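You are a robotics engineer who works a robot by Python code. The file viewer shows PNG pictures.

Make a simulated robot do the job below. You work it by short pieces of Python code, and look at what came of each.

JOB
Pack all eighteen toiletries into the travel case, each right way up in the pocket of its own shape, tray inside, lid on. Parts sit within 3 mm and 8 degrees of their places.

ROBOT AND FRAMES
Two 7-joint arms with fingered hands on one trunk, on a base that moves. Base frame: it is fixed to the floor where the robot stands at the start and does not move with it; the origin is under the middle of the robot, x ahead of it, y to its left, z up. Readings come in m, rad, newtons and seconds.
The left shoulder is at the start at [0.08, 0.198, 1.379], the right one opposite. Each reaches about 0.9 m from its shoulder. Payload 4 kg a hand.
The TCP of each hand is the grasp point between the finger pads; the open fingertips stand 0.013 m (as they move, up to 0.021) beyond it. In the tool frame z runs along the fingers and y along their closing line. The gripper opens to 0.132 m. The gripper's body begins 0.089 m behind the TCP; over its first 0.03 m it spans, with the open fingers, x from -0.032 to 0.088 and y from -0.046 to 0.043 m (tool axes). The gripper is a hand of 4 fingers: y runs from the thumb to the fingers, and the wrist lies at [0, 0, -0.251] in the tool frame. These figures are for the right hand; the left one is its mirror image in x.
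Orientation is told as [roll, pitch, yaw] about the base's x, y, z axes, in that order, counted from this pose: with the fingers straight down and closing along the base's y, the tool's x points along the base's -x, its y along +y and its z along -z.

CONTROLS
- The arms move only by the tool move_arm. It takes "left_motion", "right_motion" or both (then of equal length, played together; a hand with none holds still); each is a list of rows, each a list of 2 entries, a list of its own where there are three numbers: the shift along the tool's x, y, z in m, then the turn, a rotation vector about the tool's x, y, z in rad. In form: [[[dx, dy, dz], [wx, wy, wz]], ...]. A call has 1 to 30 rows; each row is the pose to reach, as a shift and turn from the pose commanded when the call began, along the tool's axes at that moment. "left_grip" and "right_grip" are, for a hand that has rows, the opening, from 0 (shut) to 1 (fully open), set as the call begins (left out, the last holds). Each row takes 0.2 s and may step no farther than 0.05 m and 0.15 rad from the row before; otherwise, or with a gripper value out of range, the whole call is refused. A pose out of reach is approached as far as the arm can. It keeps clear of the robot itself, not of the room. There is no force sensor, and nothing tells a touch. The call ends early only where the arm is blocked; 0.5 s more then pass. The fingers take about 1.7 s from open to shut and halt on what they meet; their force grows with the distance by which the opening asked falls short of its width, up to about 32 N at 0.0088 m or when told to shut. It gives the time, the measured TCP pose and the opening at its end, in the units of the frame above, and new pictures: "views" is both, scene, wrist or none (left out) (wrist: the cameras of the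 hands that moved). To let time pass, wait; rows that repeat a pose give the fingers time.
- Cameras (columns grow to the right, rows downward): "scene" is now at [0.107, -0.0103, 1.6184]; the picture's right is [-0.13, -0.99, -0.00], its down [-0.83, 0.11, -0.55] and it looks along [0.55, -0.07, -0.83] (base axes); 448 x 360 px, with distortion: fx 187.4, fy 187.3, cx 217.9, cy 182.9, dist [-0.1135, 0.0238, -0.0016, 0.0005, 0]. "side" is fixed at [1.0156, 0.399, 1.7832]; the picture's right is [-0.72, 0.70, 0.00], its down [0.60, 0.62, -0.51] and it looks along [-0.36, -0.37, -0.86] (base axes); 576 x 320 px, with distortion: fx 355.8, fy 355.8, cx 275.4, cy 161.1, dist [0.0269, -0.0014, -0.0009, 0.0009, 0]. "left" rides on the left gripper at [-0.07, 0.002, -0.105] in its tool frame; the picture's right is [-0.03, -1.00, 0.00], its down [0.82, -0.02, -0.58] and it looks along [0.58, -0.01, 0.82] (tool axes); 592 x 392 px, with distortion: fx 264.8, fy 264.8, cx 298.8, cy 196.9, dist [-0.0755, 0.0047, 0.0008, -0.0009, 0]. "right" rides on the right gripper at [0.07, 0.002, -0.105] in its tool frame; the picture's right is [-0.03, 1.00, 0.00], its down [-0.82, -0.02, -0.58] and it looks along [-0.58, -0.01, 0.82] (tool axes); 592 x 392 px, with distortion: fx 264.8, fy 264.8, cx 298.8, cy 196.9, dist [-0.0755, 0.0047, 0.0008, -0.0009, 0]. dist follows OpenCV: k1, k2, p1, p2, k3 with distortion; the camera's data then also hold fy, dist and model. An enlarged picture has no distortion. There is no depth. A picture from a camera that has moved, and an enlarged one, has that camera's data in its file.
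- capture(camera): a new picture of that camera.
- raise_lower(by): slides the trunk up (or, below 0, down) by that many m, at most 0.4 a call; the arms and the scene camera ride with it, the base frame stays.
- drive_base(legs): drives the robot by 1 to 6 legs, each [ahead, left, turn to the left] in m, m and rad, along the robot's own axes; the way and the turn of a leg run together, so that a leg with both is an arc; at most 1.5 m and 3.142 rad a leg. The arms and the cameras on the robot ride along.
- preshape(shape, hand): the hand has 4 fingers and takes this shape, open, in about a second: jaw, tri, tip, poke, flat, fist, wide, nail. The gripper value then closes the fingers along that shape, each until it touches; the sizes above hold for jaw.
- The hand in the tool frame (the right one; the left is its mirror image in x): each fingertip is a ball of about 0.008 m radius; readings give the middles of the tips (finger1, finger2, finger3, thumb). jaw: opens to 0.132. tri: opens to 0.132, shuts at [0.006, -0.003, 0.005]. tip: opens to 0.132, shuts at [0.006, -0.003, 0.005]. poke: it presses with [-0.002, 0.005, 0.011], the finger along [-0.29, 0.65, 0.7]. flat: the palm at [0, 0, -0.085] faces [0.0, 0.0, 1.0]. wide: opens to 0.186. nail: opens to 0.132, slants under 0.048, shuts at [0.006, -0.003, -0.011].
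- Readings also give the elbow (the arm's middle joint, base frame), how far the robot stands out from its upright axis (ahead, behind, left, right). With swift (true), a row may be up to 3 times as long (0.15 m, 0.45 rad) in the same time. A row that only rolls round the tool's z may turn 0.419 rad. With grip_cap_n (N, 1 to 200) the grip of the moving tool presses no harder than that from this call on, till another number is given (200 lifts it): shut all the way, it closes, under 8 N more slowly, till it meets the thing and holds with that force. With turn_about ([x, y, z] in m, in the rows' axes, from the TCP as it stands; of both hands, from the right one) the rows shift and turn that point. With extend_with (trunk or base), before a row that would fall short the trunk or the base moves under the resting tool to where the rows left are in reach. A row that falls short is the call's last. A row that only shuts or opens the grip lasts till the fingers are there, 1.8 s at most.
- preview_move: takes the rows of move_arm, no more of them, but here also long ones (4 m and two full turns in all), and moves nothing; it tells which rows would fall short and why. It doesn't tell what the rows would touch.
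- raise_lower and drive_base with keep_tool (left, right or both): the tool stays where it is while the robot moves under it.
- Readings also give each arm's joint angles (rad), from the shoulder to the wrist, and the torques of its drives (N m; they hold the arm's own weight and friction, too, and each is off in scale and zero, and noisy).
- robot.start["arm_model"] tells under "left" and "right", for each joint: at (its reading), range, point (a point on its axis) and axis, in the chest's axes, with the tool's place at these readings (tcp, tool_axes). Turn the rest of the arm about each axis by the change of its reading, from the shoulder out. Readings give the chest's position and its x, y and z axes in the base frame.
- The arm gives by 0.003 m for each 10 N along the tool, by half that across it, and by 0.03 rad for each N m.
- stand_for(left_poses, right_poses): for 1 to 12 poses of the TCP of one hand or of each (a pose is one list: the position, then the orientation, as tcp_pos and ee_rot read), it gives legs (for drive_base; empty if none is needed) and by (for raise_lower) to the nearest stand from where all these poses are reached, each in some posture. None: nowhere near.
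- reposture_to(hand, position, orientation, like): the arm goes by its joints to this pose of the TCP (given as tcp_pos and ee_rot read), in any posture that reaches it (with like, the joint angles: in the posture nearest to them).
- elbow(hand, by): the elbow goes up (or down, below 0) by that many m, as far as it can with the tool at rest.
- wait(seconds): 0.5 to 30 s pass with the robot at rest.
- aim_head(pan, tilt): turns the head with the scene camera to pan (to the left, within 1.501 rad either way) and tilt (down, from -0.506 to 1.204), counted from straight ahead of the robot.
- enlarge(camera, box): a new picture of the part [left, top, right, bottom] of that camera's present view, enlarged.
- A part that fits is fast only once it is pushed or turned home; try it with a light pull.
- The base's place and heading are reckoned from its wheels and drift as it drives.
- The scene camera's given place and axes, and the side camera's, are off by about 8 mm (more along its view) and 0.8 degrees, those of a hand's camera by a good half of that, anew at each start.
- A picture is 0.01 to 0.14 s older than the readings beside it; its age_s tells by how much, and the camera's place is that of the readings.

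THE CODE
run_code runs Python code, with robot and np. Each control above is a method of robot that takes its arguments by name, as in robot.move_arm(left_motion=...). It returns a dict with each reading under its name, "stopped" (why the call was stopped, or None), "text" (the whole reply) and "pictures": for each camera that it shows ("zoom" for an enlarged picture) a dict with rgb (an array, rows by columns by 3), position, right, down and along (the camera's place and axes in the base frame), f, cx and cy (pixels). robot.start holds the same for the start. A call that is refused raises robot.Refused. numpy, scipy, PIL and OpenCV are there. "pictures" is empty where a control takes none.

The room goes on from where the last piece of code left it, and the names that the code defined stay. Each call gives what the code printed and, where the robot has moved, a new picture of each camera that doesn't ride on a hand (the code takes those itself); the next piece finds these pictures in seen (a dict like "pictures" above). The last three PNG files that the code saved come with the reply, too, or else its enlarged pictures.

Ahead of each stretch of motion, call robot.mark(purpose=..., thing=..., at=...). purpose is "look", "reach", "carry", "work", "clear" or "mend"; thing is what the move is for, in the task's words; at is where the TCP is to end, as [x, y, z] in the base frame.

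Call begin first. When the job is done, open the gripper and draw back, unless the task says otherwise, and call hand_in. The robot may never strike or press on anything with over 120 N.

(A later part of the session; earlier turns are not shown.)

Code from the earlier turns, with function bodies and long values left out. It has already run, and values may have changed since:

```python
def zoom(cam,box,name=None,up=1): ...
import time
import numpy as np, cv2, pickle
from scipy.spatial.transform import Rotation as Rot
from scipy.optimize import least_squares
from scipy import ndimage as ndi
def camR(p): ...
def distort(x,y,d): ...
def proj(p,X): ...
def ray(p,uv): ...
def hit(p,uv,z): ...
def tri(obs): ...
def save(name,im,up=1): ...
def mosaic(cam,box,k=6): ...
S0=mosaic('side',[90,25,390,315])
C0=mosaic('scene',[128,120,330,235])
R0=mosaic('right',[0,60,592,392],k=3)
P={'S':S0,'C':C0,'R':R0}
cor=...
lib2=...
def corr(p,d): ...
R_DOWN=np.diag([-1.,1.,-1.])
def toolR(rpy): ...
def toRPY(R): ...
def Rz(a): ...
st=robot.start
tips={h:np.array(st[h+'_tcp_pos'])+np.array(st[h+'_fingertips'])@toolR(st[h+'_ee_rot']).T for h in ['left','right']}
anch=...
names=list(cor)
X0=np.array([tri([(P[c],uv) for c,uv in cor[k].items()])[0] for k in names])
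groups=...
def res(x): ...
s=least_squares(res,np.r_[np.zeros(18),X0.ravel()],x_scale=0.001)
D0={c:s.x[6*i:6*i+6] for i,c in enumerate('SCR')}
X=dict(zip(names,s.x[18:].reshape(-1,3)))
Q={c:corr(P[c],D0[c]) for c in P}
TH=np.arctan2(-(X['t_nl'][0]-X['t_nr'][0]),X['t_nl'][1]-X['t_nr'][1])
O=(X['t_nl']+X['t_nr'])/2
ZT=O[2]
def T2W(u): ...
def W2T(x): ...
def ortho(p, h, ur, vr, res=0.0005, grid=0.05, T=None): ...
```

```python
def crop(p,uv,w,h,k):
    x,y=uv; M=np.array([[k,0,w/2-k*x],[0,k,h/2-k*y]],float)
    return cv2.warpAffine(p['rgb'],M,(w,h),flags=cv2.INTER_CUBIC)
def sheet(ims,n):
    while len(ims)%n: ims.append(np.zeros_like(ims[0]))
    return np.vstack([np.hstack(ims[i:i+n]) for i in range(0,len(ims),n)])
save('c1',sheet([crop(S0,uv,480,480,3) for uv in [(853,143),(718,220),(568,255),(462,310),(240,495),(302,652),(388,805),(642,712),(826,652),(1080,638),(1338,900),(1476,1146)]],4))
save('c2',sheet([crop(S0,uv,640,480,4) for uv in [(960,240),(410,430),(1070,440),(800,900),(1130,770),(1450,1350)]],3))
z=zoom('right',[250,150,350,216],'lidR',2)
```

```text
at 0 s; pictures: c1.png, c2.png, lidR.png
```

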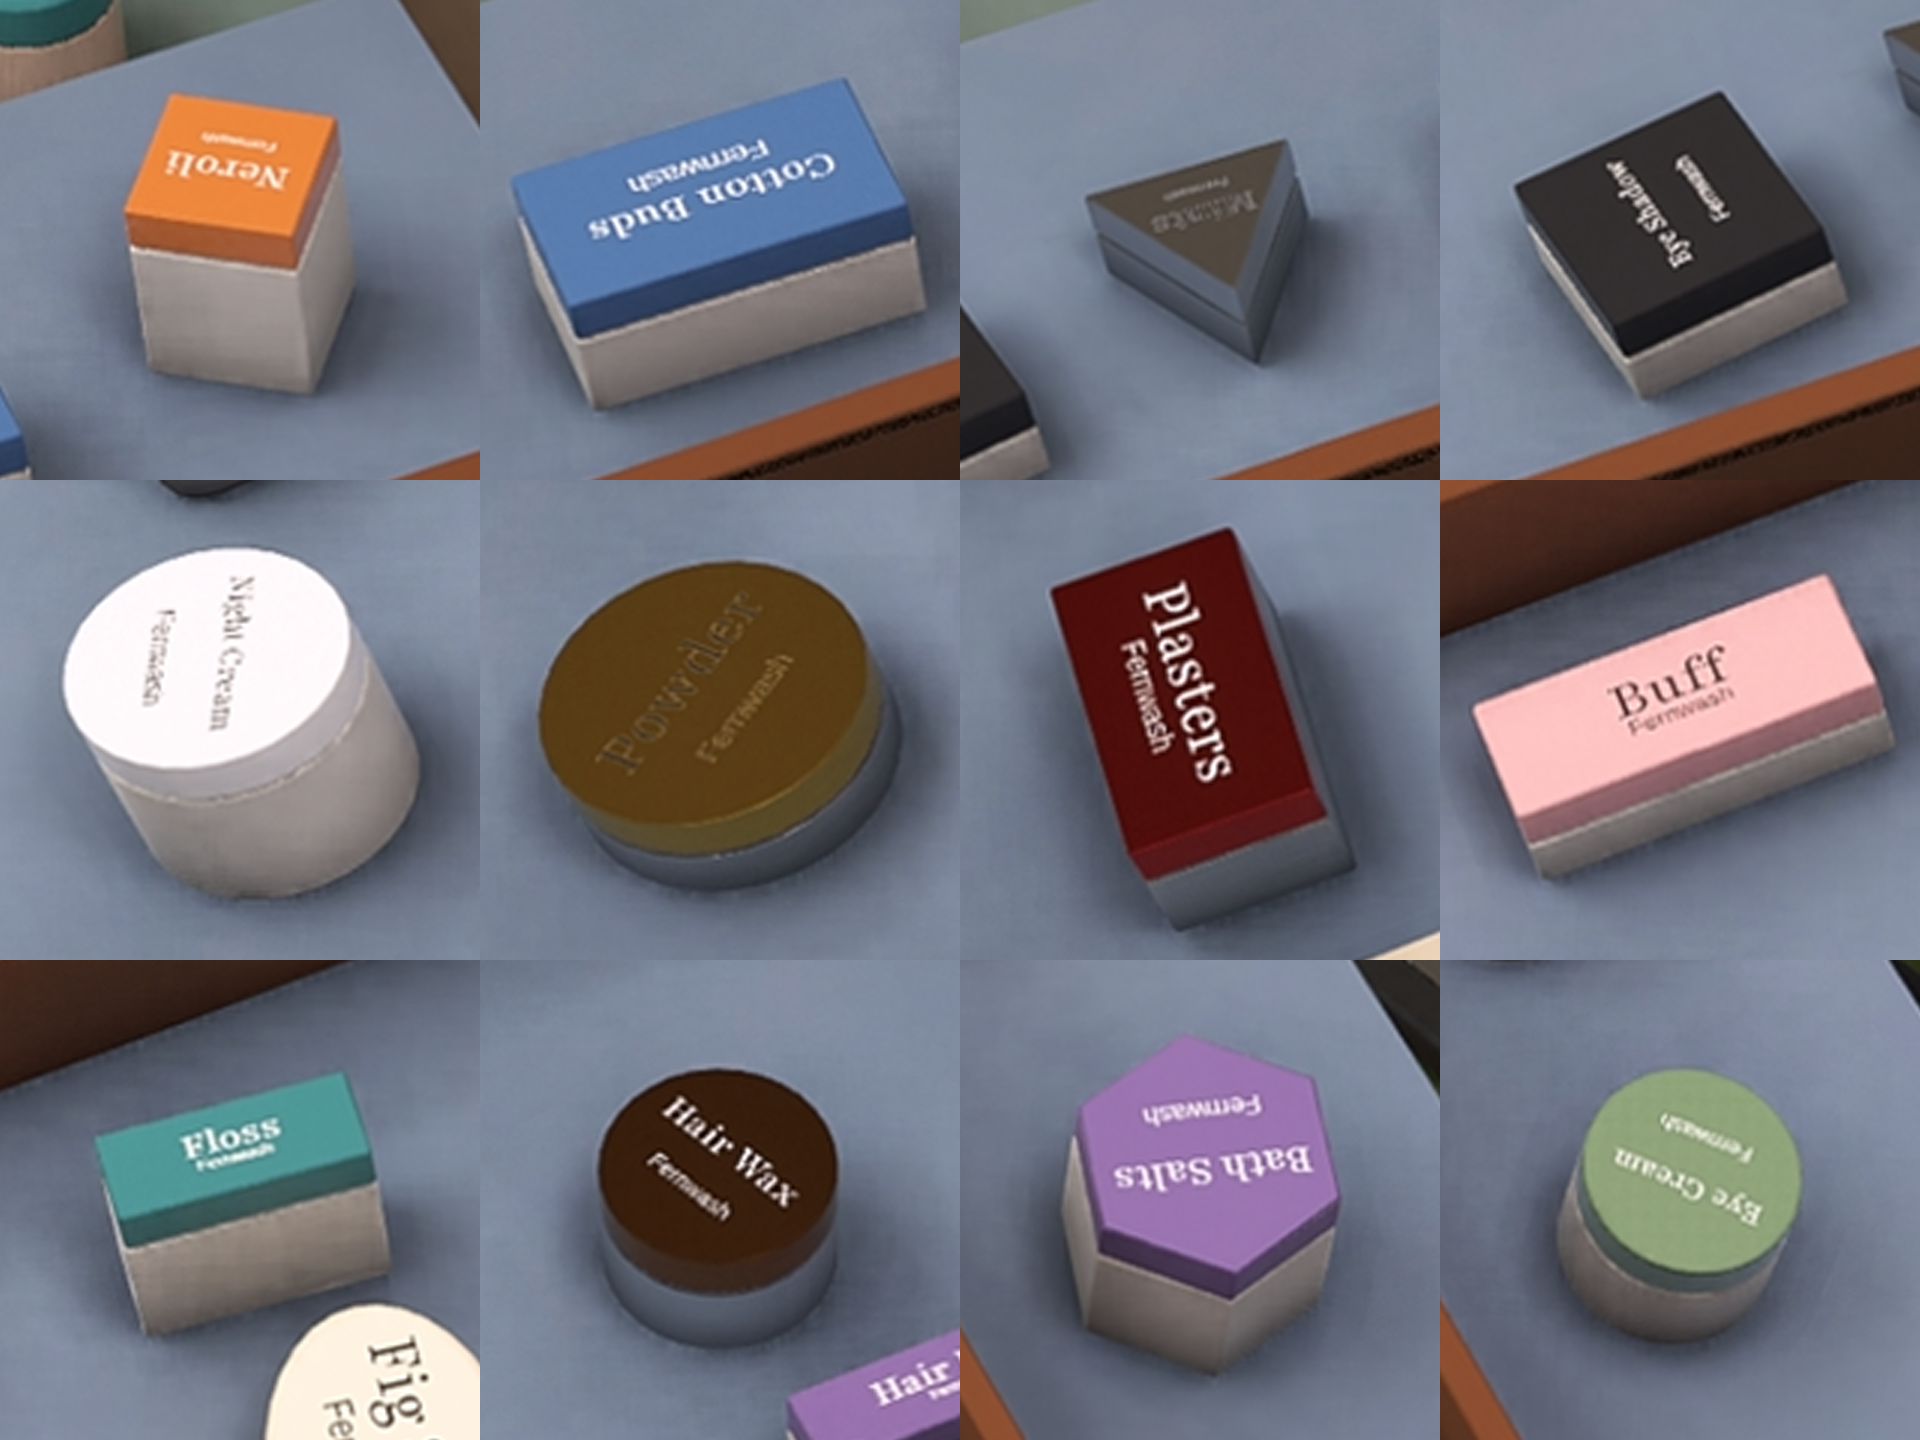

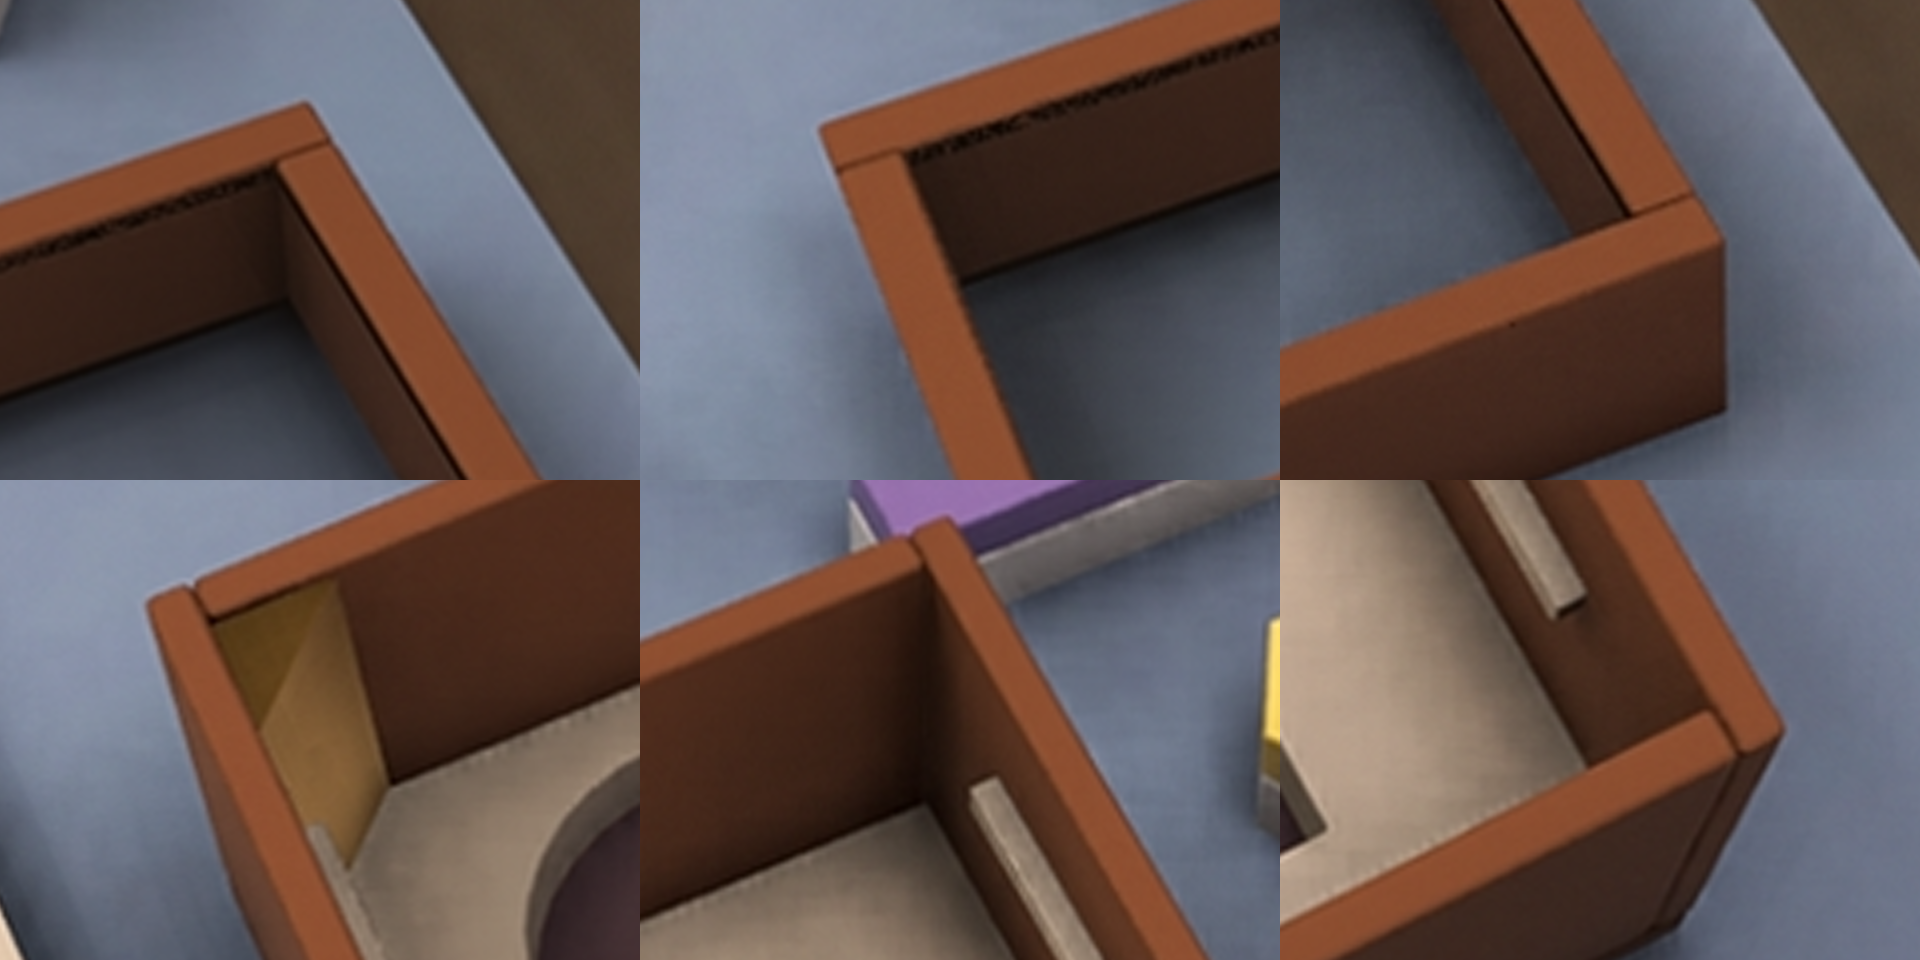

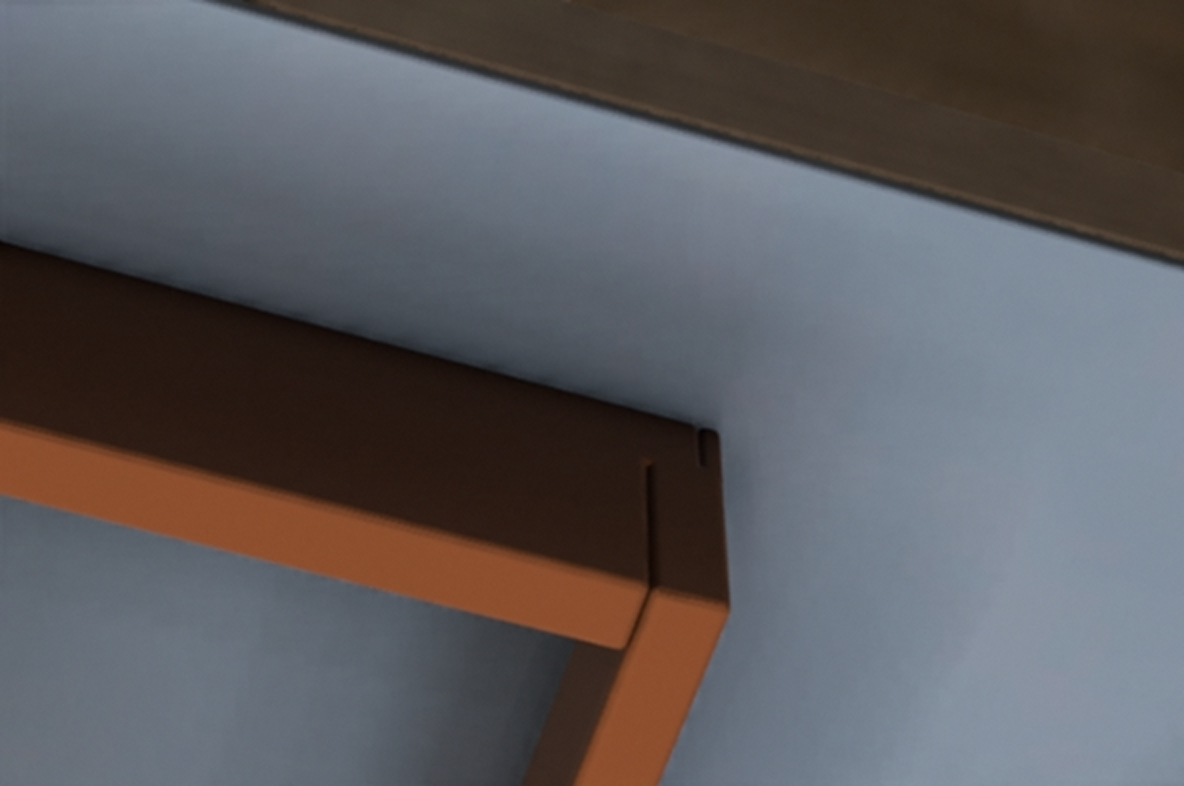

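```python
lib3=r'''
import scipy.sparse as sp, scipy.linalg as sla, copy
def H(R=None,t=None):
    M=np.eye(4)
    if R is not None: M[:3,:3]=R
    if t is not None: M[:3,3]=t
    return M
def rv(w):
    return cv2.Rodrigues(np.asarray(w,float))[0]
def Hinv(M): return H(M[:3,:3].T,-M[:3,:3].T@M[:3,3])
def H6(d): return H(rv(d[3:6]),d[:3])
def Hyaw(x,y,z,a):
    c,s=np.cos(a),np.sin(a); return np.array([[c,-s,0,x],[s,c,0,y],[0,0,1,z],[0,0,0,1.]])
def app(M,X): return np.asarray(X,float)@M[:3,:3].T+M[:3,3]
# ---- shapes: local x = long axis / a vertex direction
def verts(kind,a,b=None,off=0.,n=32):
    if kind=='rect': x,y=a/2+off,b/2+off; return np.array([[x,y],[-x,y],[-x,-y],[x,-y]])
    if kind=='hex': r=(a/2+off)/np.cos(np.pi/6); t=np.arange(6)*np.pi/3; return r*np.stack([np.cos(t),np.sin(t)],1)
    if kind=='tri': r=a/np.sqrt(3)+2*off; t=np.arange(3)*2*np.pi/3; return r*np.stack([np.cos(t),np.sin(t)],1)
    t=np.arange(n)*2*np.pi/n
    if kind=='circ': b=a
    return np.stack([(a/2+off)*np.cos(t),(b/2+off)*np.sin(t)],1)
def polysamp(V,ns,m=0.12,closed=True):
    P=[];Tn=[]
    for i in range(len(V) if closed else len(V)-1):
        A,B=V[i],V[(i+1)%len(V)]; k=ns[i%len(ns)]
        if k==0: continue
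        t=np.linspace(m,1-m,k)[:,None]; P.append(A+(B-A)*t); Tn.append(np.tile((B-A)/np.linalg.norm(B-A),(k,1)))
    return np.vstack(P),np.vstack(Tn)
def contour(kind,a,b,z,off=0.,ns=None,m=0.12):
    if kind in('circ','ell'):
        n=40; t=(np.arange(n)+.5)*2*np.pi/n
        if kind=='circ': b=a
        P=np.stack([(a/2+off)*np.cos(t),(b/2+off)*np.sin(t)],1); Tn=np.stack([-a*np.sin(t),b*np.cos(t)],1); Tn/=np.linalg.norm(Tn,axis=1,keepdims=True)
    else:
        P,Tn=polysamp(verts(kind,a,b,off),ns or {'rect':[10],'hex':[6],'tri':[12]}[kind],m)
    return np.c_[P,np.full(len(P),z)],np.c_[Tn,np.zeros(len(P))]
def prism(V,z0,z1):
    E=np.roll(V,-1,0)-V; N=np.stack([E[:,1],-E[:,0]],1); N/=np.linalg.norm(N,axis=1,keepdims=True)
    A=np.vstack([np.c_[N,np.zeros(len(V))],[0,0,1],[0,0,-1]]); b=np.r_[(N*V).sum(1),z1,-z0]
    return A,b
def boxp(x0,x1,y0,y1,z0,z1): return prism(np.array([[x1,y1],[x0,y1],[x0,y0],[x1,y0]]),z0,z1)
def blocked(A,b,C,X,t1):
    D=X-C; num=b-A@C; den=D@A.T
    with np.errstate(divide='ignore',invalid='ignore'): t=num/den
    lo=np.where(den<0,t,-np.inf).max(1); hi=np.where(den>0,t,np.inf).min(1)
    return (np.maximum(lo,0)<np.minimum(hi,t1))
def segdist(C,X,A,B):
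    # least distance between segments C-X[i] and A-B
    s=np.linspace(0,1,9)[:,None]; Pp=A+(B-A)*s
    D=X-C; L2=(D*D).sum(1); t=np.clip((D@(Pp-C).T)/L2[:,None],0,1)
    return np.linalg.norm(C+D[:,None,:]*t[...,None]-Pp[None],axis=2).min(1)
PV={};P0={};PS={}
def setp(k,v,s):
    v=np.atleast_1d(np.array(v,float)); PV[k]=v.copy(); P0[k]=v.copy(); PS[k]=np.broadcast_to(np.array(s,float),v.shape).copy()
# ---- objects: edges() -> list of (label,P,T,mode); mode 'a' always, 'f' if side faces the camera, 'i' if inner side faces it
class Item:
    def __init__(s,name,kind,a,b,h,cap=True):
        s.name=name;s.kind=kind;s.cap=cap;s.keys=['s:'+name,'cap']
        setp('s:'+name,[a,b,h,0.0007 if cap else 0.001],[0.004,0.004,0.008,0.001])
    def edges(s):
        a,b,h,ins=PV['s:'+s.name]; hc=PV['cap'][0]
        E=[('top',)+contour(s.kind,a,b,h-0.0002,-ins)+('a',),('bot',)+contour(s.kind,a,b,0.0003 if s.cap else 0.002,0)+('f',)]
        if s.cap: E.append(('capb',)+contour(s.kind,a,b,h-hc,-ins)+('f',))
        if s.kind in('rect','hex','tri'):
            V=verts(s.kind,a,b,-0.0002); Pp=np.array([[v[0],v[1],z] for v in V for z in np.linspace(0.002,h-hc-0.002,4)])
            E.append(('vert',Pp,np.tile([0,0,1.],(len(Pp),1)),'s'))
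        return E
    def solids(s):
        a,b,h,ins=PV['s:'+s.name]; return [prism(verts(s.kind,a,b,n=20),0,h)]
    def selfsolids(s): return []
def pocket_edges(pk,z,depth):
    E=[]
    for n,(kind,yaw) in pk.items():
        x,y,a,b=PV['k:'+n]; M=Hyaw(x,y,0,yaw)
        Pp,Tn=contour(kind,a,b,z); E.append(('k:'+n,app(M,Pp),Tn@M[:3,:3].T,'a'))
    return E
class Case:
    def __init__(s,pk):
        s.name='case';s.pk=pk;s.keys=['s:case']+['k:'+n for n in pk]
    def edges(s):
        W,L,Hh,t,zi=PV['s:case']
        return pocket_edges(s.pk,zi,0.01)+[('top',)+contour('rect',W,L,Hh-0.0003,-0.0002,[16,28],0.06)+('a',),('topi',)+contour('rect',W,L,Hh-0.0003,-t+0.0002,[16,28],0.12)+('a',),
          ('bot',)+contour('rect',W,L,0.0003,-0.0002,[16,28],0.06)+('f',)]
    def solids(s):
        W,L,Hh,t,zi=PV['s:case']; x,y=W/2,L/2
        return [boxp(-x,-x+t,-y,y,0,Hh),boxp(x-t,x,-y,y,0,Hh),boxp(-x,x,-y,-y+t,0,Hh),boxp(-x,x,y-t,y,0,Hh),boxp(-x,-x+t+0.005,-y+0.025,y-0.025,0.052,0.06),boxp(x-t-0.005,x,-y+0.025,y-0.025,0.052,0.06),boxp(-x,x,-y,y,0,zi-0.001)]
    def selfsolids(s): return s.solids()[:-1]
class Tray:
    def __init__(s,pk):
        s.name='tray';s.pk=pk;s.keys=['s:tray']+['k:'+n for n in pk]
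    def edges(s):
        W,L,Hh=PV['s:tray']
        return pocket_edges(s.pk,Hh,0.01)+[('top',)+contour('rect',W,L,Hh,0,[16,28],0.11)+('a',)]
    def solids(s):
        W,L,Hh=PV['s:tray']; return s.selfsolids()+[boxp(-W/2,W/2,-L/2,L/2,0,Hh-0.001)]
    def selfsolids(s): return [boxp(-0.005,0.005,-0.036,0.036,0.012,0.052)]
class Lid:
    def __init__(s): s.name='lid';s.keys=['s:lid']
    def edges(s):
        W,L,Hh,t=PV['s:lid']
        return [('top',)+contour('rect',W,L,Hh-0.0003,-0.0002,[16,28],0.06)+('a',),('topi',)+contour('rect',W,L,Hh-0.0003,-t+0.0002,[16,28],0.12)+('a',),('bot',)+contour('rect',W,L,0.0003,-0.0002,[16,28],0.06)+('f',)]
    def solids(s):
        W,L,Hh,t=PV['s:lid']; x,y=W/2,L/2
        return [boxp(-x,-x+t,-y,y,0,Hh),boxp(x-t,x,-y,y,0,Hh),boxp(-x,x,-y,-y+t,0,Hh),boxp(-x,x,y-t,y,0,Hh),boxp(-0.012,0.012,-y,y,Hh-0.004,Hh),boxp(-0.007,0.007,-0.065,0.065,Hh,Hh+0.045)]
    def selfsolids(s): return s.solids()
class Table:
    def __init__(s): s.name='table';s.keys=['s:table']
    def edges(s):
        W,L=PV['s:table']; return [('top',)+contour('rect',W,L,0,0,[20,30],0.04)+('a',)]
    def solids(s): return []
    def selfsolids(s): return []
OBJ={}
# ---- views
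def tool_H(shot,h):
    M=shot['T'][h]@H6(PV[shot['nz'][h]])
    return shot_H(shot)@M
def shot_H(shot):
    if shot.get('stand'): x,y,a=PV[shot['stand']]; return Hyaw(x,y,0,a)
    return np.eye(4)
def cam_H(v):
    c=v['cam']; shot=v['shot']
    if c=='side': return v['H0']@H6(PV['m:side'])
    if c=='scene': return shot_H(shot)@v['H0']@H6(PV['m:scene']+PV[v['nz']])
    return tool_H(shot,c)@MOUNT[c]@H6(PV['m:'+c])
def cam_keys(v):
    c=v['cam']; shot=v['shot']; k=['m:'+c]
    if c=='side': return k
    if shot.get('stand'): k.append(shot['stand'])
    return k+[v['nz'] if c=='scene' else shot['nz'][c]]
def obj_H(shot,name):
    st=shot['state'][name]
    if st[0]=='table':
        x,y,a=PV[st[1]]; return Hyaw(x,y,PV['zt'][0],a)
    if st[0]=='free': return st[2]@H6(PV[st[1]])
    if st[0]=='hand': return tool_H(shot,st[3])@st[2]@H6(PV[st[1]])
    if st[0]=='on': return obj_H(shot,st[3])@st[2]@H6(PV[st[1]])
def obj_keys(shot,name):
    st=shot['state'][name]
    if st[0]=='table': return [st[1],'zt']
    if st[0]=='free': return [st[1]]
    if st[0]=='hand': return [st[1],shot['nz'][st[3]]]+([shot['stand']] if shot.get('stand') else [])
    if st[0]=='on': return [st[1]]+obj_keys(shot,st[3])
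def vcam(v):
    M=cam_H(v); return dict(v['p'],position=M[:3,3],right=M[:3,0],down=M[:3,1],along=M[:3,2])
def allpts(o):
    E=o.edges(); return np.vstack([e[1] for e in E])
def sample_view(v,name,margin=0.002):
    o=OBJ[name]; shot=v['shot']; E=o.edges(); p=v['p']
    Pp=np.vstack([e[1] for e in E]); Tn=np.vstack([e[2] for e in E]); lab=np.concatenate([[e[0]]*len(e[1]) for e in E]); mode=np.concatenate([[e[3]]*len(e[1]) for e in E])
    Mo=obj_H(shot,name); Mc=cam_H(v); C=Mc[:3,3]; Cl=app(Hinv(Mo),C)
    N=np.stack([Tn[:,1],-Tn[:,0],0*Tn[:,0]],1); D=Cl-Pp; dist=np.linalg.norm(D,axis=1); fc=(N*D).sum(1)/dist
    ok=(mode=='a')|((mode=='f')&(fc>0.2))
    if (mode=='s').any():
        a,b=PV['s:'+name][:2]; V=verts(o.kind,a,b); Ed=np.roll(V,-1,0)-V; Nn=np.stack([Ed[:,1],-Ed[:,0]],1); Nn/=np.linalg.norm(Nn,axis=1,keepdims=True)
        f=((Cl[:2]-V)*Nn).sum(1)/np.linalg.norm(Cl); g=np.roll(f,1)
        ok[mode=='s']=np.repeat((f*g<0)&(np.maximum(f,g)>0.15)&(np.minimum(f,g)<-0.03),4)
    M=Hinv(Mc)@Mo; q=app(M,Pp); ok&=q[:,2]>0.03
    q[:,2]=np.maximum(q[:,2],0.03)
    uv=q[:,:2]/q[:,2:]*p['f']+[p['cx'],p['cy']]
    q2=q+Tn@M[:3,:3].T*1e-4; t2=q2[:,:2]/q2[:,2:]*p['f']+[p['cx'],p['cy']]-uv; t2/=np.linalg.norm(t2,axis=1,keepdims=True)
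    Hh,W=p['rgb'].shape[:2]; ok&=(uv[:,0]>10)&(uv[:,0]<W-10)&(uv[:,1]>10)&(uv[:,1]<Hh-10)
    idx=np.where(ok)[0]
    if len(idx) and 'valid' in p:
        if 'valid2' not in p: p['valid2']=cv2.erode(p['valid'].astype(np.uint8),np.ones((21,21),np.uint8))>0
        idx=idx[p['valid2'][uv[idx,1].astype(int),uv[idx,0].astype(int)]]
    if len(idx):
        Xw=app(Mo,Pp[idx]); bl=np.zeros(len(idx),bool)
        for n2 in shot['state']:
            if n2=='table': continue
            Mi=Hinv(obj_H(shot,n2)); C2=app(Mi,C); X2=app(Mi,Xw)
            if n2==name:
                for A,b in OBJ[n2].selfsolids(): bl|=blocked(A,b-0.0012,C2,X2,1-0.002/dist[idx]) | ((np.char.startswith(lab[idx],'k:'))&blocked(A,b+margin,C2,X2,1-0.01/dist[idx]))
            else:
                D2=X2-C2; tt=np.clip(-(D2@C2)/(D2*D2).sum(1),0,1); 
                if isinstance(OBJ[n2],Item) and np.linalg.norm(C2+D2*tt[:,None],axis=1).min()>0.08: continue
                big=not isinstance(OBJ[n2],Item)
                sol=OBJ[n2].solids()
                for j,(A,b) in enumerate(sol):
                    mg=0 if (big and j==len(sol)-1 and n2!='lid') else margin
                    bl|=blocked(A,b+mg,C2,X2,1-0.0005/dist[idx])
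        for A,B,r in shot['caps'](v['cam']) if callable(shot['caps']) else robot_caps(shot,v['cam']): bl|=segdist(C,Xw,A,B)<r
        idx=idx[~bl]
    return idx,uv,t2,lab,dist,fc
def measure(v,names=None,rng=0.002,minpx=2.5,labels=None,thr=4.,sil=False):
    p=v['p']; im=p['rgb']; v.setdefault('obs',{})
    for name in names or v['shot']['state']:
        idx,uv,t2,lab,dist,fc=sample_view(v,name)
        if labels: idx=idx[[any(lab[i].startswith(l) for l in labels) for i in idx]] if len(idx) else idx
        if sil and len(idx) and isinstance(OBJ[name],Item): idx=idx[~((lab[idx]=='top')&(fc[idx]>0))&(lab[idx]!='capb')]
        if len(idx)==0: v['obs'].pop(name,None); continue
        n2=np.stack([t2[idx,1],-t2[idx,0]],1); R=np.maximum(rng*p['f']/dist[idx],minpx); Rm=int(np.ceil(R.max()))+5
        s=np.arange(-Rm,Rm+0.01,0.5); w=np.arange(-2,3)*1.0
        G=uv[idx][:,None,None,:]+n2[:,None,None,:]*s[None,:,None,None]+t2[idx][:,None,None,:]*w[None,None,:,None]
        G=G.astype(np.float32).reshape(len(idx),-1,2)
        if 'f32' not in p: p['f32']=None
        pr=cv2.remap(im,G[...,0],G[...,1],cv2.INTER_CUBIC).astype(np.float32).reshape(len(idx),len(s),len(w),3).mean(2)
        g=ndi.gaussian_filter1d(pr,1.6,axis=1,order=1,mode='nearest')*2
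        mag=np.linalg.norm(g,axis=2)
        isk=np.char.startswith(lab[idx],'k:')
        mag=np.where(isk[:,None]&(g.sum(2)<0),0,mag)
        pk=np.zeros_like(mag,bool); pk[:,1:-1]=(mag[:,1:-1]>=mag[:,:-2])&(mag[:,1:-1]>mag[:,2:])
        sc=np.where(pk&(np.abs(s)[None]<=R[:,None])&(mag>thr),mag**np.where(isk,1,0.5)[:,None]*np.exp(-0.5*(s[None]/(0.7*R[:,None]))**2),0)
        j=sc.argmax(1); ar=np.arange(len(idx)); good=sc[ar,j]>0; j=np.clip(j,1,len(s)-2)
        a,b,c=mag[ar,j-1],mag[ar,j],mag[ar,j+1]; off=s[j]+0.25*(a-c)/np.minimum(a-2*b+c,-1e-6)
        m=uv[idx]+n2*np.clip(off,-Rm,Rm)[:,None]
        sig=np.sqrt(0.3**2+(0.00012*p['f']/dist[idx])**2+(2.0/np.maximum(b,1))**2)*np.where(isk,1,1.5)*v.get('sig',1)
        if name=='table': sig*=2
        if good.any(): v['obs'][name]=dict(idx=idx[good],m=m[good],n=n2[good],sig=sig[good],lab=lab[idx][good],mm=dist[idx][good]/p['f']*1000)
        else: v['obs'].pop(name,None)
EXTRA=[]
def solve(views,free=None,iters=4,c=2.,verbose=True,names=None,cov=False):
    blocks=[(v,n) for v in views for n in v.get('obs',{}) if names is None or n in names]
    keys=[]
    for v,n in blocks: keys+=cam_keys(v)+obj_keys(v['shot'],n)+OBJ[n].keys
    ex=[e for e in EXTRA if any(k in keys for k in e[0])]
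    for e in ex: keys+=e[0]
    keys=[k for k in dict.fromkeys(keys) if free is None or free(k)]
    col={};N=0
    for k in keys: col[k]=N; N+=len(PV[k])
    for it in range(iters):
        pts={};dp={}
        for n in set(b[1] for b in blocks):
            o=OBJ[n]; pts[n]=allpts(o); dp[n]=[]
            for k in o.keys:
                if k in col:
                    for i in range(len(PV[k])):
                        PV[k][i]+=1e-6; dp[n].append((col[k]+i,(allpts(o)-pts[n])/1e-6)); PV[k][i]-=1e-6
        A=np.zeros((N,N)); g=np.zeros(N); tot=0;cnt=0;rs=[]
        for v in views:
            Mci=Hinv(cam_H(v)); p=v['p']; dC={}
            for k in cam_keys(v):
                if k in col:
                    for i in range(len(PV[k])):
                        PV[k][i]+=1e-6; dC[col[k]+i]=(Hinv(cam_H(v))-Mci)/1e-6; PV[k][i]-=1e-6
            for n,ob in v.get('obs',{}).items():
                if names is not None and n not in names: continue
                Mo=obj_H(v['shot'],n); M=Mci@Mo; dM={j:d@Mo for j,d in dC.items()}
                for k in dict.fromkeys(obj_keys(v['shot'],n)):
                    if k in col:
                        for i in range(len(PV[k])):
                            PV[k][i]+=1e-6; dM[col[k]+i]=dM.get(col[k]+i,0)+Mci@(obj_H(v['shot'],n)-Mo)/1e-6; PV[k][i]-=1e-6
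                Xl=pts[n][ob['idx']]; q=app(M,Xl); xy=q[:,:2]/q[:,2:]
                r=((xy*p['f']+[p['cx'],p['cy']]-ob['m'])*ob['n']).sum(1); ob['r']=r
                G=np.c_[ob['n'],-(ob['n']*xy).sum(1)]*p['f']/q[:,2:]
                cols=list(dM); J=[(G*app(dM[j],Xl)).sum(1) for j in cols]
                Gl=G@M[:3,:3]
                for j,d in dp[n]: cols.append(j); J.append((Gl*d[ob['idx']]).sum(1))
                z=r/ob['sig']; cc=c*(3 if it==0 and iters>2 else 1); w=1/(1+(z/cc)**2)/ob['sig']**2/CORR
                rs.append(np.abs(r*ob['mm']))
                if cols:
                    J=np.array(J).T; A[np.ix_(cols,cols)]+=J.T@(J*w[:,None]); g[cols]+=J.T@(w*r)
        for ks,f in ex:
            r=f(); cols=[];J=[]
            for k in dict.fromkeys(ks):
                if k in col:
                    for i in range(len(PV[k])):
                        PV[k][i]+=1e-6; J.append((f()-r)/1e-6); cols.append(col[k]+i); PV[k][i]-=1e-6
            if cols: J=np.array(J).T; A[np.ix_(cols,cols)]+=J.T@J; g[cols]+=J.T@r
        for k in keys:
            ii=np.arange(col[k],col[k]+len(PV[k])); A[ii,ii]+=1/PS[k]**2; g[ii]+=(PV[k]-P0[k])/PS[k]**2
        sc=1/np.sqrt(np.diag(A)); cf=sla.cho_factor(A*sc[:,None]*sc[None]); dx=-sc*sla.cho_solve(cf,g*sc)
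        for k in keys: PV[k]+=dx[col[k]:col[k]+len(PV[k])]
    rs=np.concatenate(rs)
    if verbose: print('solve n=%d params=%d med %.3f mm p90 %.3f step %.5f'%(len(rs),N,np.median(rs),np.percentile(rs,90),np.abs(dx).max()))
    if cov:
        Cv=sla.cho_solve(cf,np.eye(N))*sc[:,None]*sc[None]; sd=np.sqrt(np.diag(Cv))
        return {k:sd[col[k]:col[k]+len(PV[k])] for k in keys}
CORR=3.
def overlay(v,names=None,k=1,box=None,obs=True):
    p=v['p']; im=p['rgb']; x0=y0=0
    if box is not None:
        x0,y0,x1,y1=[int(b) for b in box]
        im=cv2.warpAffine(im,np.array([[k,0,-k*x0],[0,k,-k*y0]],float),(int((x1-x0)*k),int((y1-y0)*k)),flags=cv2.INTER_CUBIC)
    else: im=cv2.warpAffine(im,np.array([[k,0,0],[0,k,0]],float),(int(im.shape[1]*k),int(im.shape[0]*k)),flags=cv2.INTER_CUBIC)
    for n in names or v['shot']['state']:
        idx,uv,t2,lab,dist,fc=sample_view(v,n); ob=v.get('obs',{}).get(n)
        good={} if ob is None or 'r' not in ob else dict(zip(ob['idx'],np.abs(ob['r'])/ob['sig']))
        for i in idx:
            a=((uv[i]-[x0,y0])*k-t2[i]*2.5)*16; b=a+t2[i]*5*16
            cv2.line(im,tuple(int(t) for t in a),tuple(int(t) for t in b),(0,255,0) if good.get(i,9)<3 else (255,0,0),1,cv2.LINE_AA,4)
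    return im
# ---- robot
def fk(h,q):
    m=AM[h]; M=np.eye(4); pts=[]; axes=[]
    for i in range(7):
        a=np.array(m['axis'][i]); a/=np.linalg.norm(a); p=np.array(m['point'][i])
        pts.append(app(M,p)); axes.append(M[:3,:3]@a); R=rv(a*(q[i]-m['at'][i])); M=M@H(R,p-R@p)
    Rt=np.array(m['tool_axes']).T; u,s,vt=np.linalg.svd(Rt)
    return M@H(u@vt,m['tcp']),np.array(pts),np.array(axes)
def robot_caps(shot,cam):
    r=shot['r']; out=[]; Ms=shot_H(shot); Mch=Ms@H(np.array(r['chest axes']).T,r['chest position'])
    for h in ['left','right']:
        T=tool_H(shot,h); sx=1 if h=='right' else -1
        for tp,(bx,by) in zip(r[h+'_fingertips'],[(1,1),(-1,1),(-1,-1),(1,-1)]):
            for A,B,rad in finger_caps(np.array(tp),bx*sx,by): out.append((app(T,A),app(T,B),rad))
        if cam!=h:
            out.append((app(T,[0,0,-0.125]),app(T,[0,0,-0.25]),0.07)); out.append((app(T,[0.07*sx,0,-0.115]),app(T,[0.03*sx,0,-0.15]),0.03))
            _,pts,_=fk(h,r[h+'_joint angles']); pts=app(Mch,pts)
            for a,b in [(1,2),(2,3),(3,5)]:
                for s in range(2): out.append((pts[a]+(pts[b]-pts[a])*s/2,pts[a]+(pts[b]-pts[a])*(s+1)/2,0.07))
        else: out.append((app(T,[0.01*sx,-0.05,-0.1]),app(T,[0.01*sx,0.05,-0.1]),0.035))
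    return out
def finger_caps(tp,bx,by):
    base=np.array([0.018*bx,0.035*by,-0.085]); mid=(base+tp)/2+[0,0.006*by,0]
    return [(tp,tp+(mid-tp)*0.3,0.011),(tp+(mid-tp)*0.4,mid,0.015),(mid,base,0.018)]
SHOTS=[];VIEWS=[];STATE={}
def new_shot(r,stand=None):
    i=len(SHOTS); s=dict(i=i,r={k:v for k,v in r.items() if k not in('pictures','text')},stand=stand,state=dict(STATE),caps=None,T={},nz={})
    for h in['left','right']:
        s['T'][h]=H(toolR(r[h+'_ee_rot']),r[h+'_tcp_pos'])
        prev=SHOTS[-1] if SHOTS else None
        if prev and np.allclose(prev['T'][h],s['T'][h],atol=1e-7): s['nz'][h]=prev['nz'][h]
        else: s['nz'][h]='n:%s%d'%(h[0],i); setp(s['nz'][h],np.zeros(6),NZ)
    SHOTS.append(s); return s
NZ=[0.0005]*3+[0.0015]*3
def new_view(shot,p,cam):
    v=dict(p=p,cam=cam,shot=shot,H0=H(camR(p),p['position']),i=len(VIEWS))
    if cam=='scene': v['nz']='n:c%d'%shot['i']; setp(v['nz'],np.zeros(6),[0.001]*3+[0.002]*3)
    VIEWS.append(v); return v
'''
open('lib.py','a').write(lib3); exec(lib3)
AM=robot.start['arm_model']
MOUNT={}
for h in['left','right']:
    p=robot.start['pictures'][h]; T=H(toolR(st[h+'_ee_rot']),st[h+'_tcp_pos']); MOUNT[h]=Hinv(T)@H(camR(p),p['position']); print(MOUNT[h].round(4))
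print(st['right_tcp_pos'],st['right_ee_rot'],st['right_joint angles'],st['chest position'])
```

```text
[[-2.580e-02  8.159e-01  5.776e-01 -6.930e-02]
 [-9.997e-01 -2.070e-02 -1.540e-02  3.700e-03]
 [-6.000e-04 -5.778e-01  8.162e-01 -1.050e-01]
 [ 0.000e+00  0.000e+00  0.000e+00  1.000e+00]]
[[-0.0257 -0.8167 -0.5765  0.07  ]
 [ 0.9997 -0.0228 -0.0124  0.0035]
 [-0.003  -0.5766  0.817  -0.1042]
 [ 0.      0.      0.      1.    ]]
[0.3401, -0.1881, 1.0352] [0.0, -0.001, 0.0] [-0.038, -1.075, 1.644, 1.491, 1.859, 2.847, 0.326] [0.0017, -0.0007, 1.3783]
at 0 s; pictures: none, as the robot has not moved
```

```python
PV.clear();P0.clear();PS.clear();OBJ.clear();SHOTS.clear();VIEWS.clear();STATE.clear()
def ouv(px,py,h):
    X=T2W([0.6-py*0.0005,0.5-px*0.0005,0.014]); C=Q['S']['position']; return C+(X-C)*(C[2]-ZT-h)/(C[2]-X[2])
setp('zt',ZT,0.02); setp('cap',0.007,0.002)
for c,k,s in [('side','S',1),('scene','C',1),('right','R',0.6),('left',None,0.6)]:
    setp('m:'+c,np.zeros(6),[0.007*s]*3+[0.012*s]*3)
    if k: PV['m:'+c][:]=D0[k]
d2=np.pi/180
items={ # kind,a,b,h, px,py of top centre, yaw in table frame
'lenses':('ell',.054,.023,.020,207,409,24),'eyecream':('circ',.034,.034,.034,311,1096,0),'balm':('circ',.026,.026,.022,438,1106,0),
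'salts':('hex',.040,.040,.038,604,1108,-14),'pills':('hex',.030,.030,.024,780,1081,0),'pins':('rect',.058,.017,.018,889,1044,0),
'wax':('circ',.043,.043,.027,1006,1006,0),'soap':('ell',.070,.044,.027,964,756,78),'floss':('rect',.046,.020,.032,1118,755,-6),
'buff':('rect',.066,.026,.018,1118,547,0),'plasters':('rect',.058,.032,.027,1128,270,88),'powder':('circ',.057,.057,.021,1354,240,0),
'night':('circ',.052,.052,.042,1617,232,0),'pumice':('ell',.060,.030,.027,1789,283,38),'shadow':('rect',.046,.046,.020,1762,542,9),
'mints':('tri',.043,.043,.021,1793,692,88),'buds':('rect',.072,.040,.028,1781,876,-2),'neroli':('rect',.036,.036,.043,1850,1083,-38)}
for n,(kind,a,b,h,px,py,yaw) in items.items():
    OBJ[n]=Item(n,kind,a,b,h,cap=n not in('soap','pumice')); Xc=ouv(px,py,h)
    setp('p:'+n,[Xc[0],Xc[1],TH+yaw*d2],[0.03,0.03,0.3]); STATE[n]=('table','p:'+n)
casec=np.array([0.2128,0.2713]); trayc=np.array([0.4292,0.1704]); 
cp={'buds':('rect',0,189,688,.0735,.0415),'eyecream':('circ',0,323,688,.0355,.0355),'salts':('hex',0,457,687,.0415,.0415),'pumice':('ell',0,592,687,.0615,.0315),'night':('circ',0,727,686,.0535,.0535),
'neroli':('rect',0,189,863,.0375,.0375),'soap':('ell',0,323,863,.0715,.0455),'plasters':('rect',0,458,862,.0595,.0335),'wax':('circ',0,592,862,.0445,.0445),'floss':('rect',0,727,862,.0475,.021)}
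tp={'pills':('hex',0,406,241,.0315,.0315),'powder':('circ',0,574,240,.0585,.0585),'lenses':('ell',90,743,239,.055,.024),'buff':('rect',90,911,251,.067,.0275),
'shadow':('rect',0,407,444,.047,.047),'mints':('tri',0,575,443,.045,.045),'balm':('circ',0,744,442,.027,.027),'pins':('rect',90,913,441,.059,.0185)}
for d,c0 in[(cp,casec),(tp,trayc)]:
    for n,(kind,yaw,px,py,a,b) in d.items():
        xy=np.array([0.6-py*0.0005,0.5-px*0.0005])-c0; setp('k:'+n,[xy[0],xy[1],a,b],[0.003,0.003,0.003,0.003])
OBJ['case']=Case({n:(v[0],v[1]*d2) for n,v in cp.items()}); OBJ['tray']=Tray({n:(v[0],v[1]*d2) for n,v in tp.items()}); OBJ['lid']=Lid(); OBJ['table']=Table()
setp('s:case',[0.192,0.349,0.077,0.006,0.014],[0.005,0.005,0.005,0.002,0.005]); setp('s:tray',[0.181,0.337,0.014],0.004); setp('s:lid',[0.199,0.357,0.039,0.0095],0.004); setp('s:table',[0.548,0.957],0.01)
for n,c0,a in[('case',casec+[0.001,0.002],0.003),('tray',trayc,0.004),('lid',[0.2142,-0.1995],np.pi/2-0.003),('table',[0.274,0],0)]:
    Xc=T2W([c0[0],c0[1],0]); setp('p:'+n,[Xc[0],Xc[1],TH+a],[0.03,0.03,0.1]); STATE[n]=('table','p:'+n)
setp('stand0',np.zeros(3),1e-6)
sh0=new_shot(robot.start,'stand0')
vS=new_view(sh0,S0,'side'); vC=new_view(sh0,C0,'scene'); vR=new_view(sh0,R0,'right')
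big=['case','tray','lid','table']
t0=time.time()
for rng in[0.004,0.003,0.002,0.0012]:
    for v in VIEWS: measure(v,big,rng=rng)
    solve(VIEWS,names=big)
print(time.time()-t0)
for k in['zt','m:side','m:scene','m:right','s:case','s:tray','s:lid','s:table']: print(k,(PV[k]*1000).round(1))
save('ov',overlay(vS))
```

```text
solve n=1710 params=132 med 0.121 mm p90 2.237 step 0.00061
solve n=1675 params=132 med 0.085 mm p90 1.099 step 0.00031
solve n=1623 params=132 med 0.083 mm p90 0.810 step 0.00016
solve n=1625 params=132 med 0.082 mm p90 0.751 step 0.00008
6.066261291503906
zt [818.1]
m:side [-0.4 -0.4 10.8 -4.9 -3.5 -1.4]
m:scene [-8.2 -8.5 -0.4  7.  -8.  -0.2]
m:right [-0.9 -0.5 -2.4  6.4 -3.6 -4.5]
s:case [195.  350.4  76.2   6.   19.2]
s:tray [181.2 336.7  14.2]
s:lid [202.7 358.3  37.5   9.8]
s:table [547.6 956. ]
at 0 s; pictures: ov.png
```

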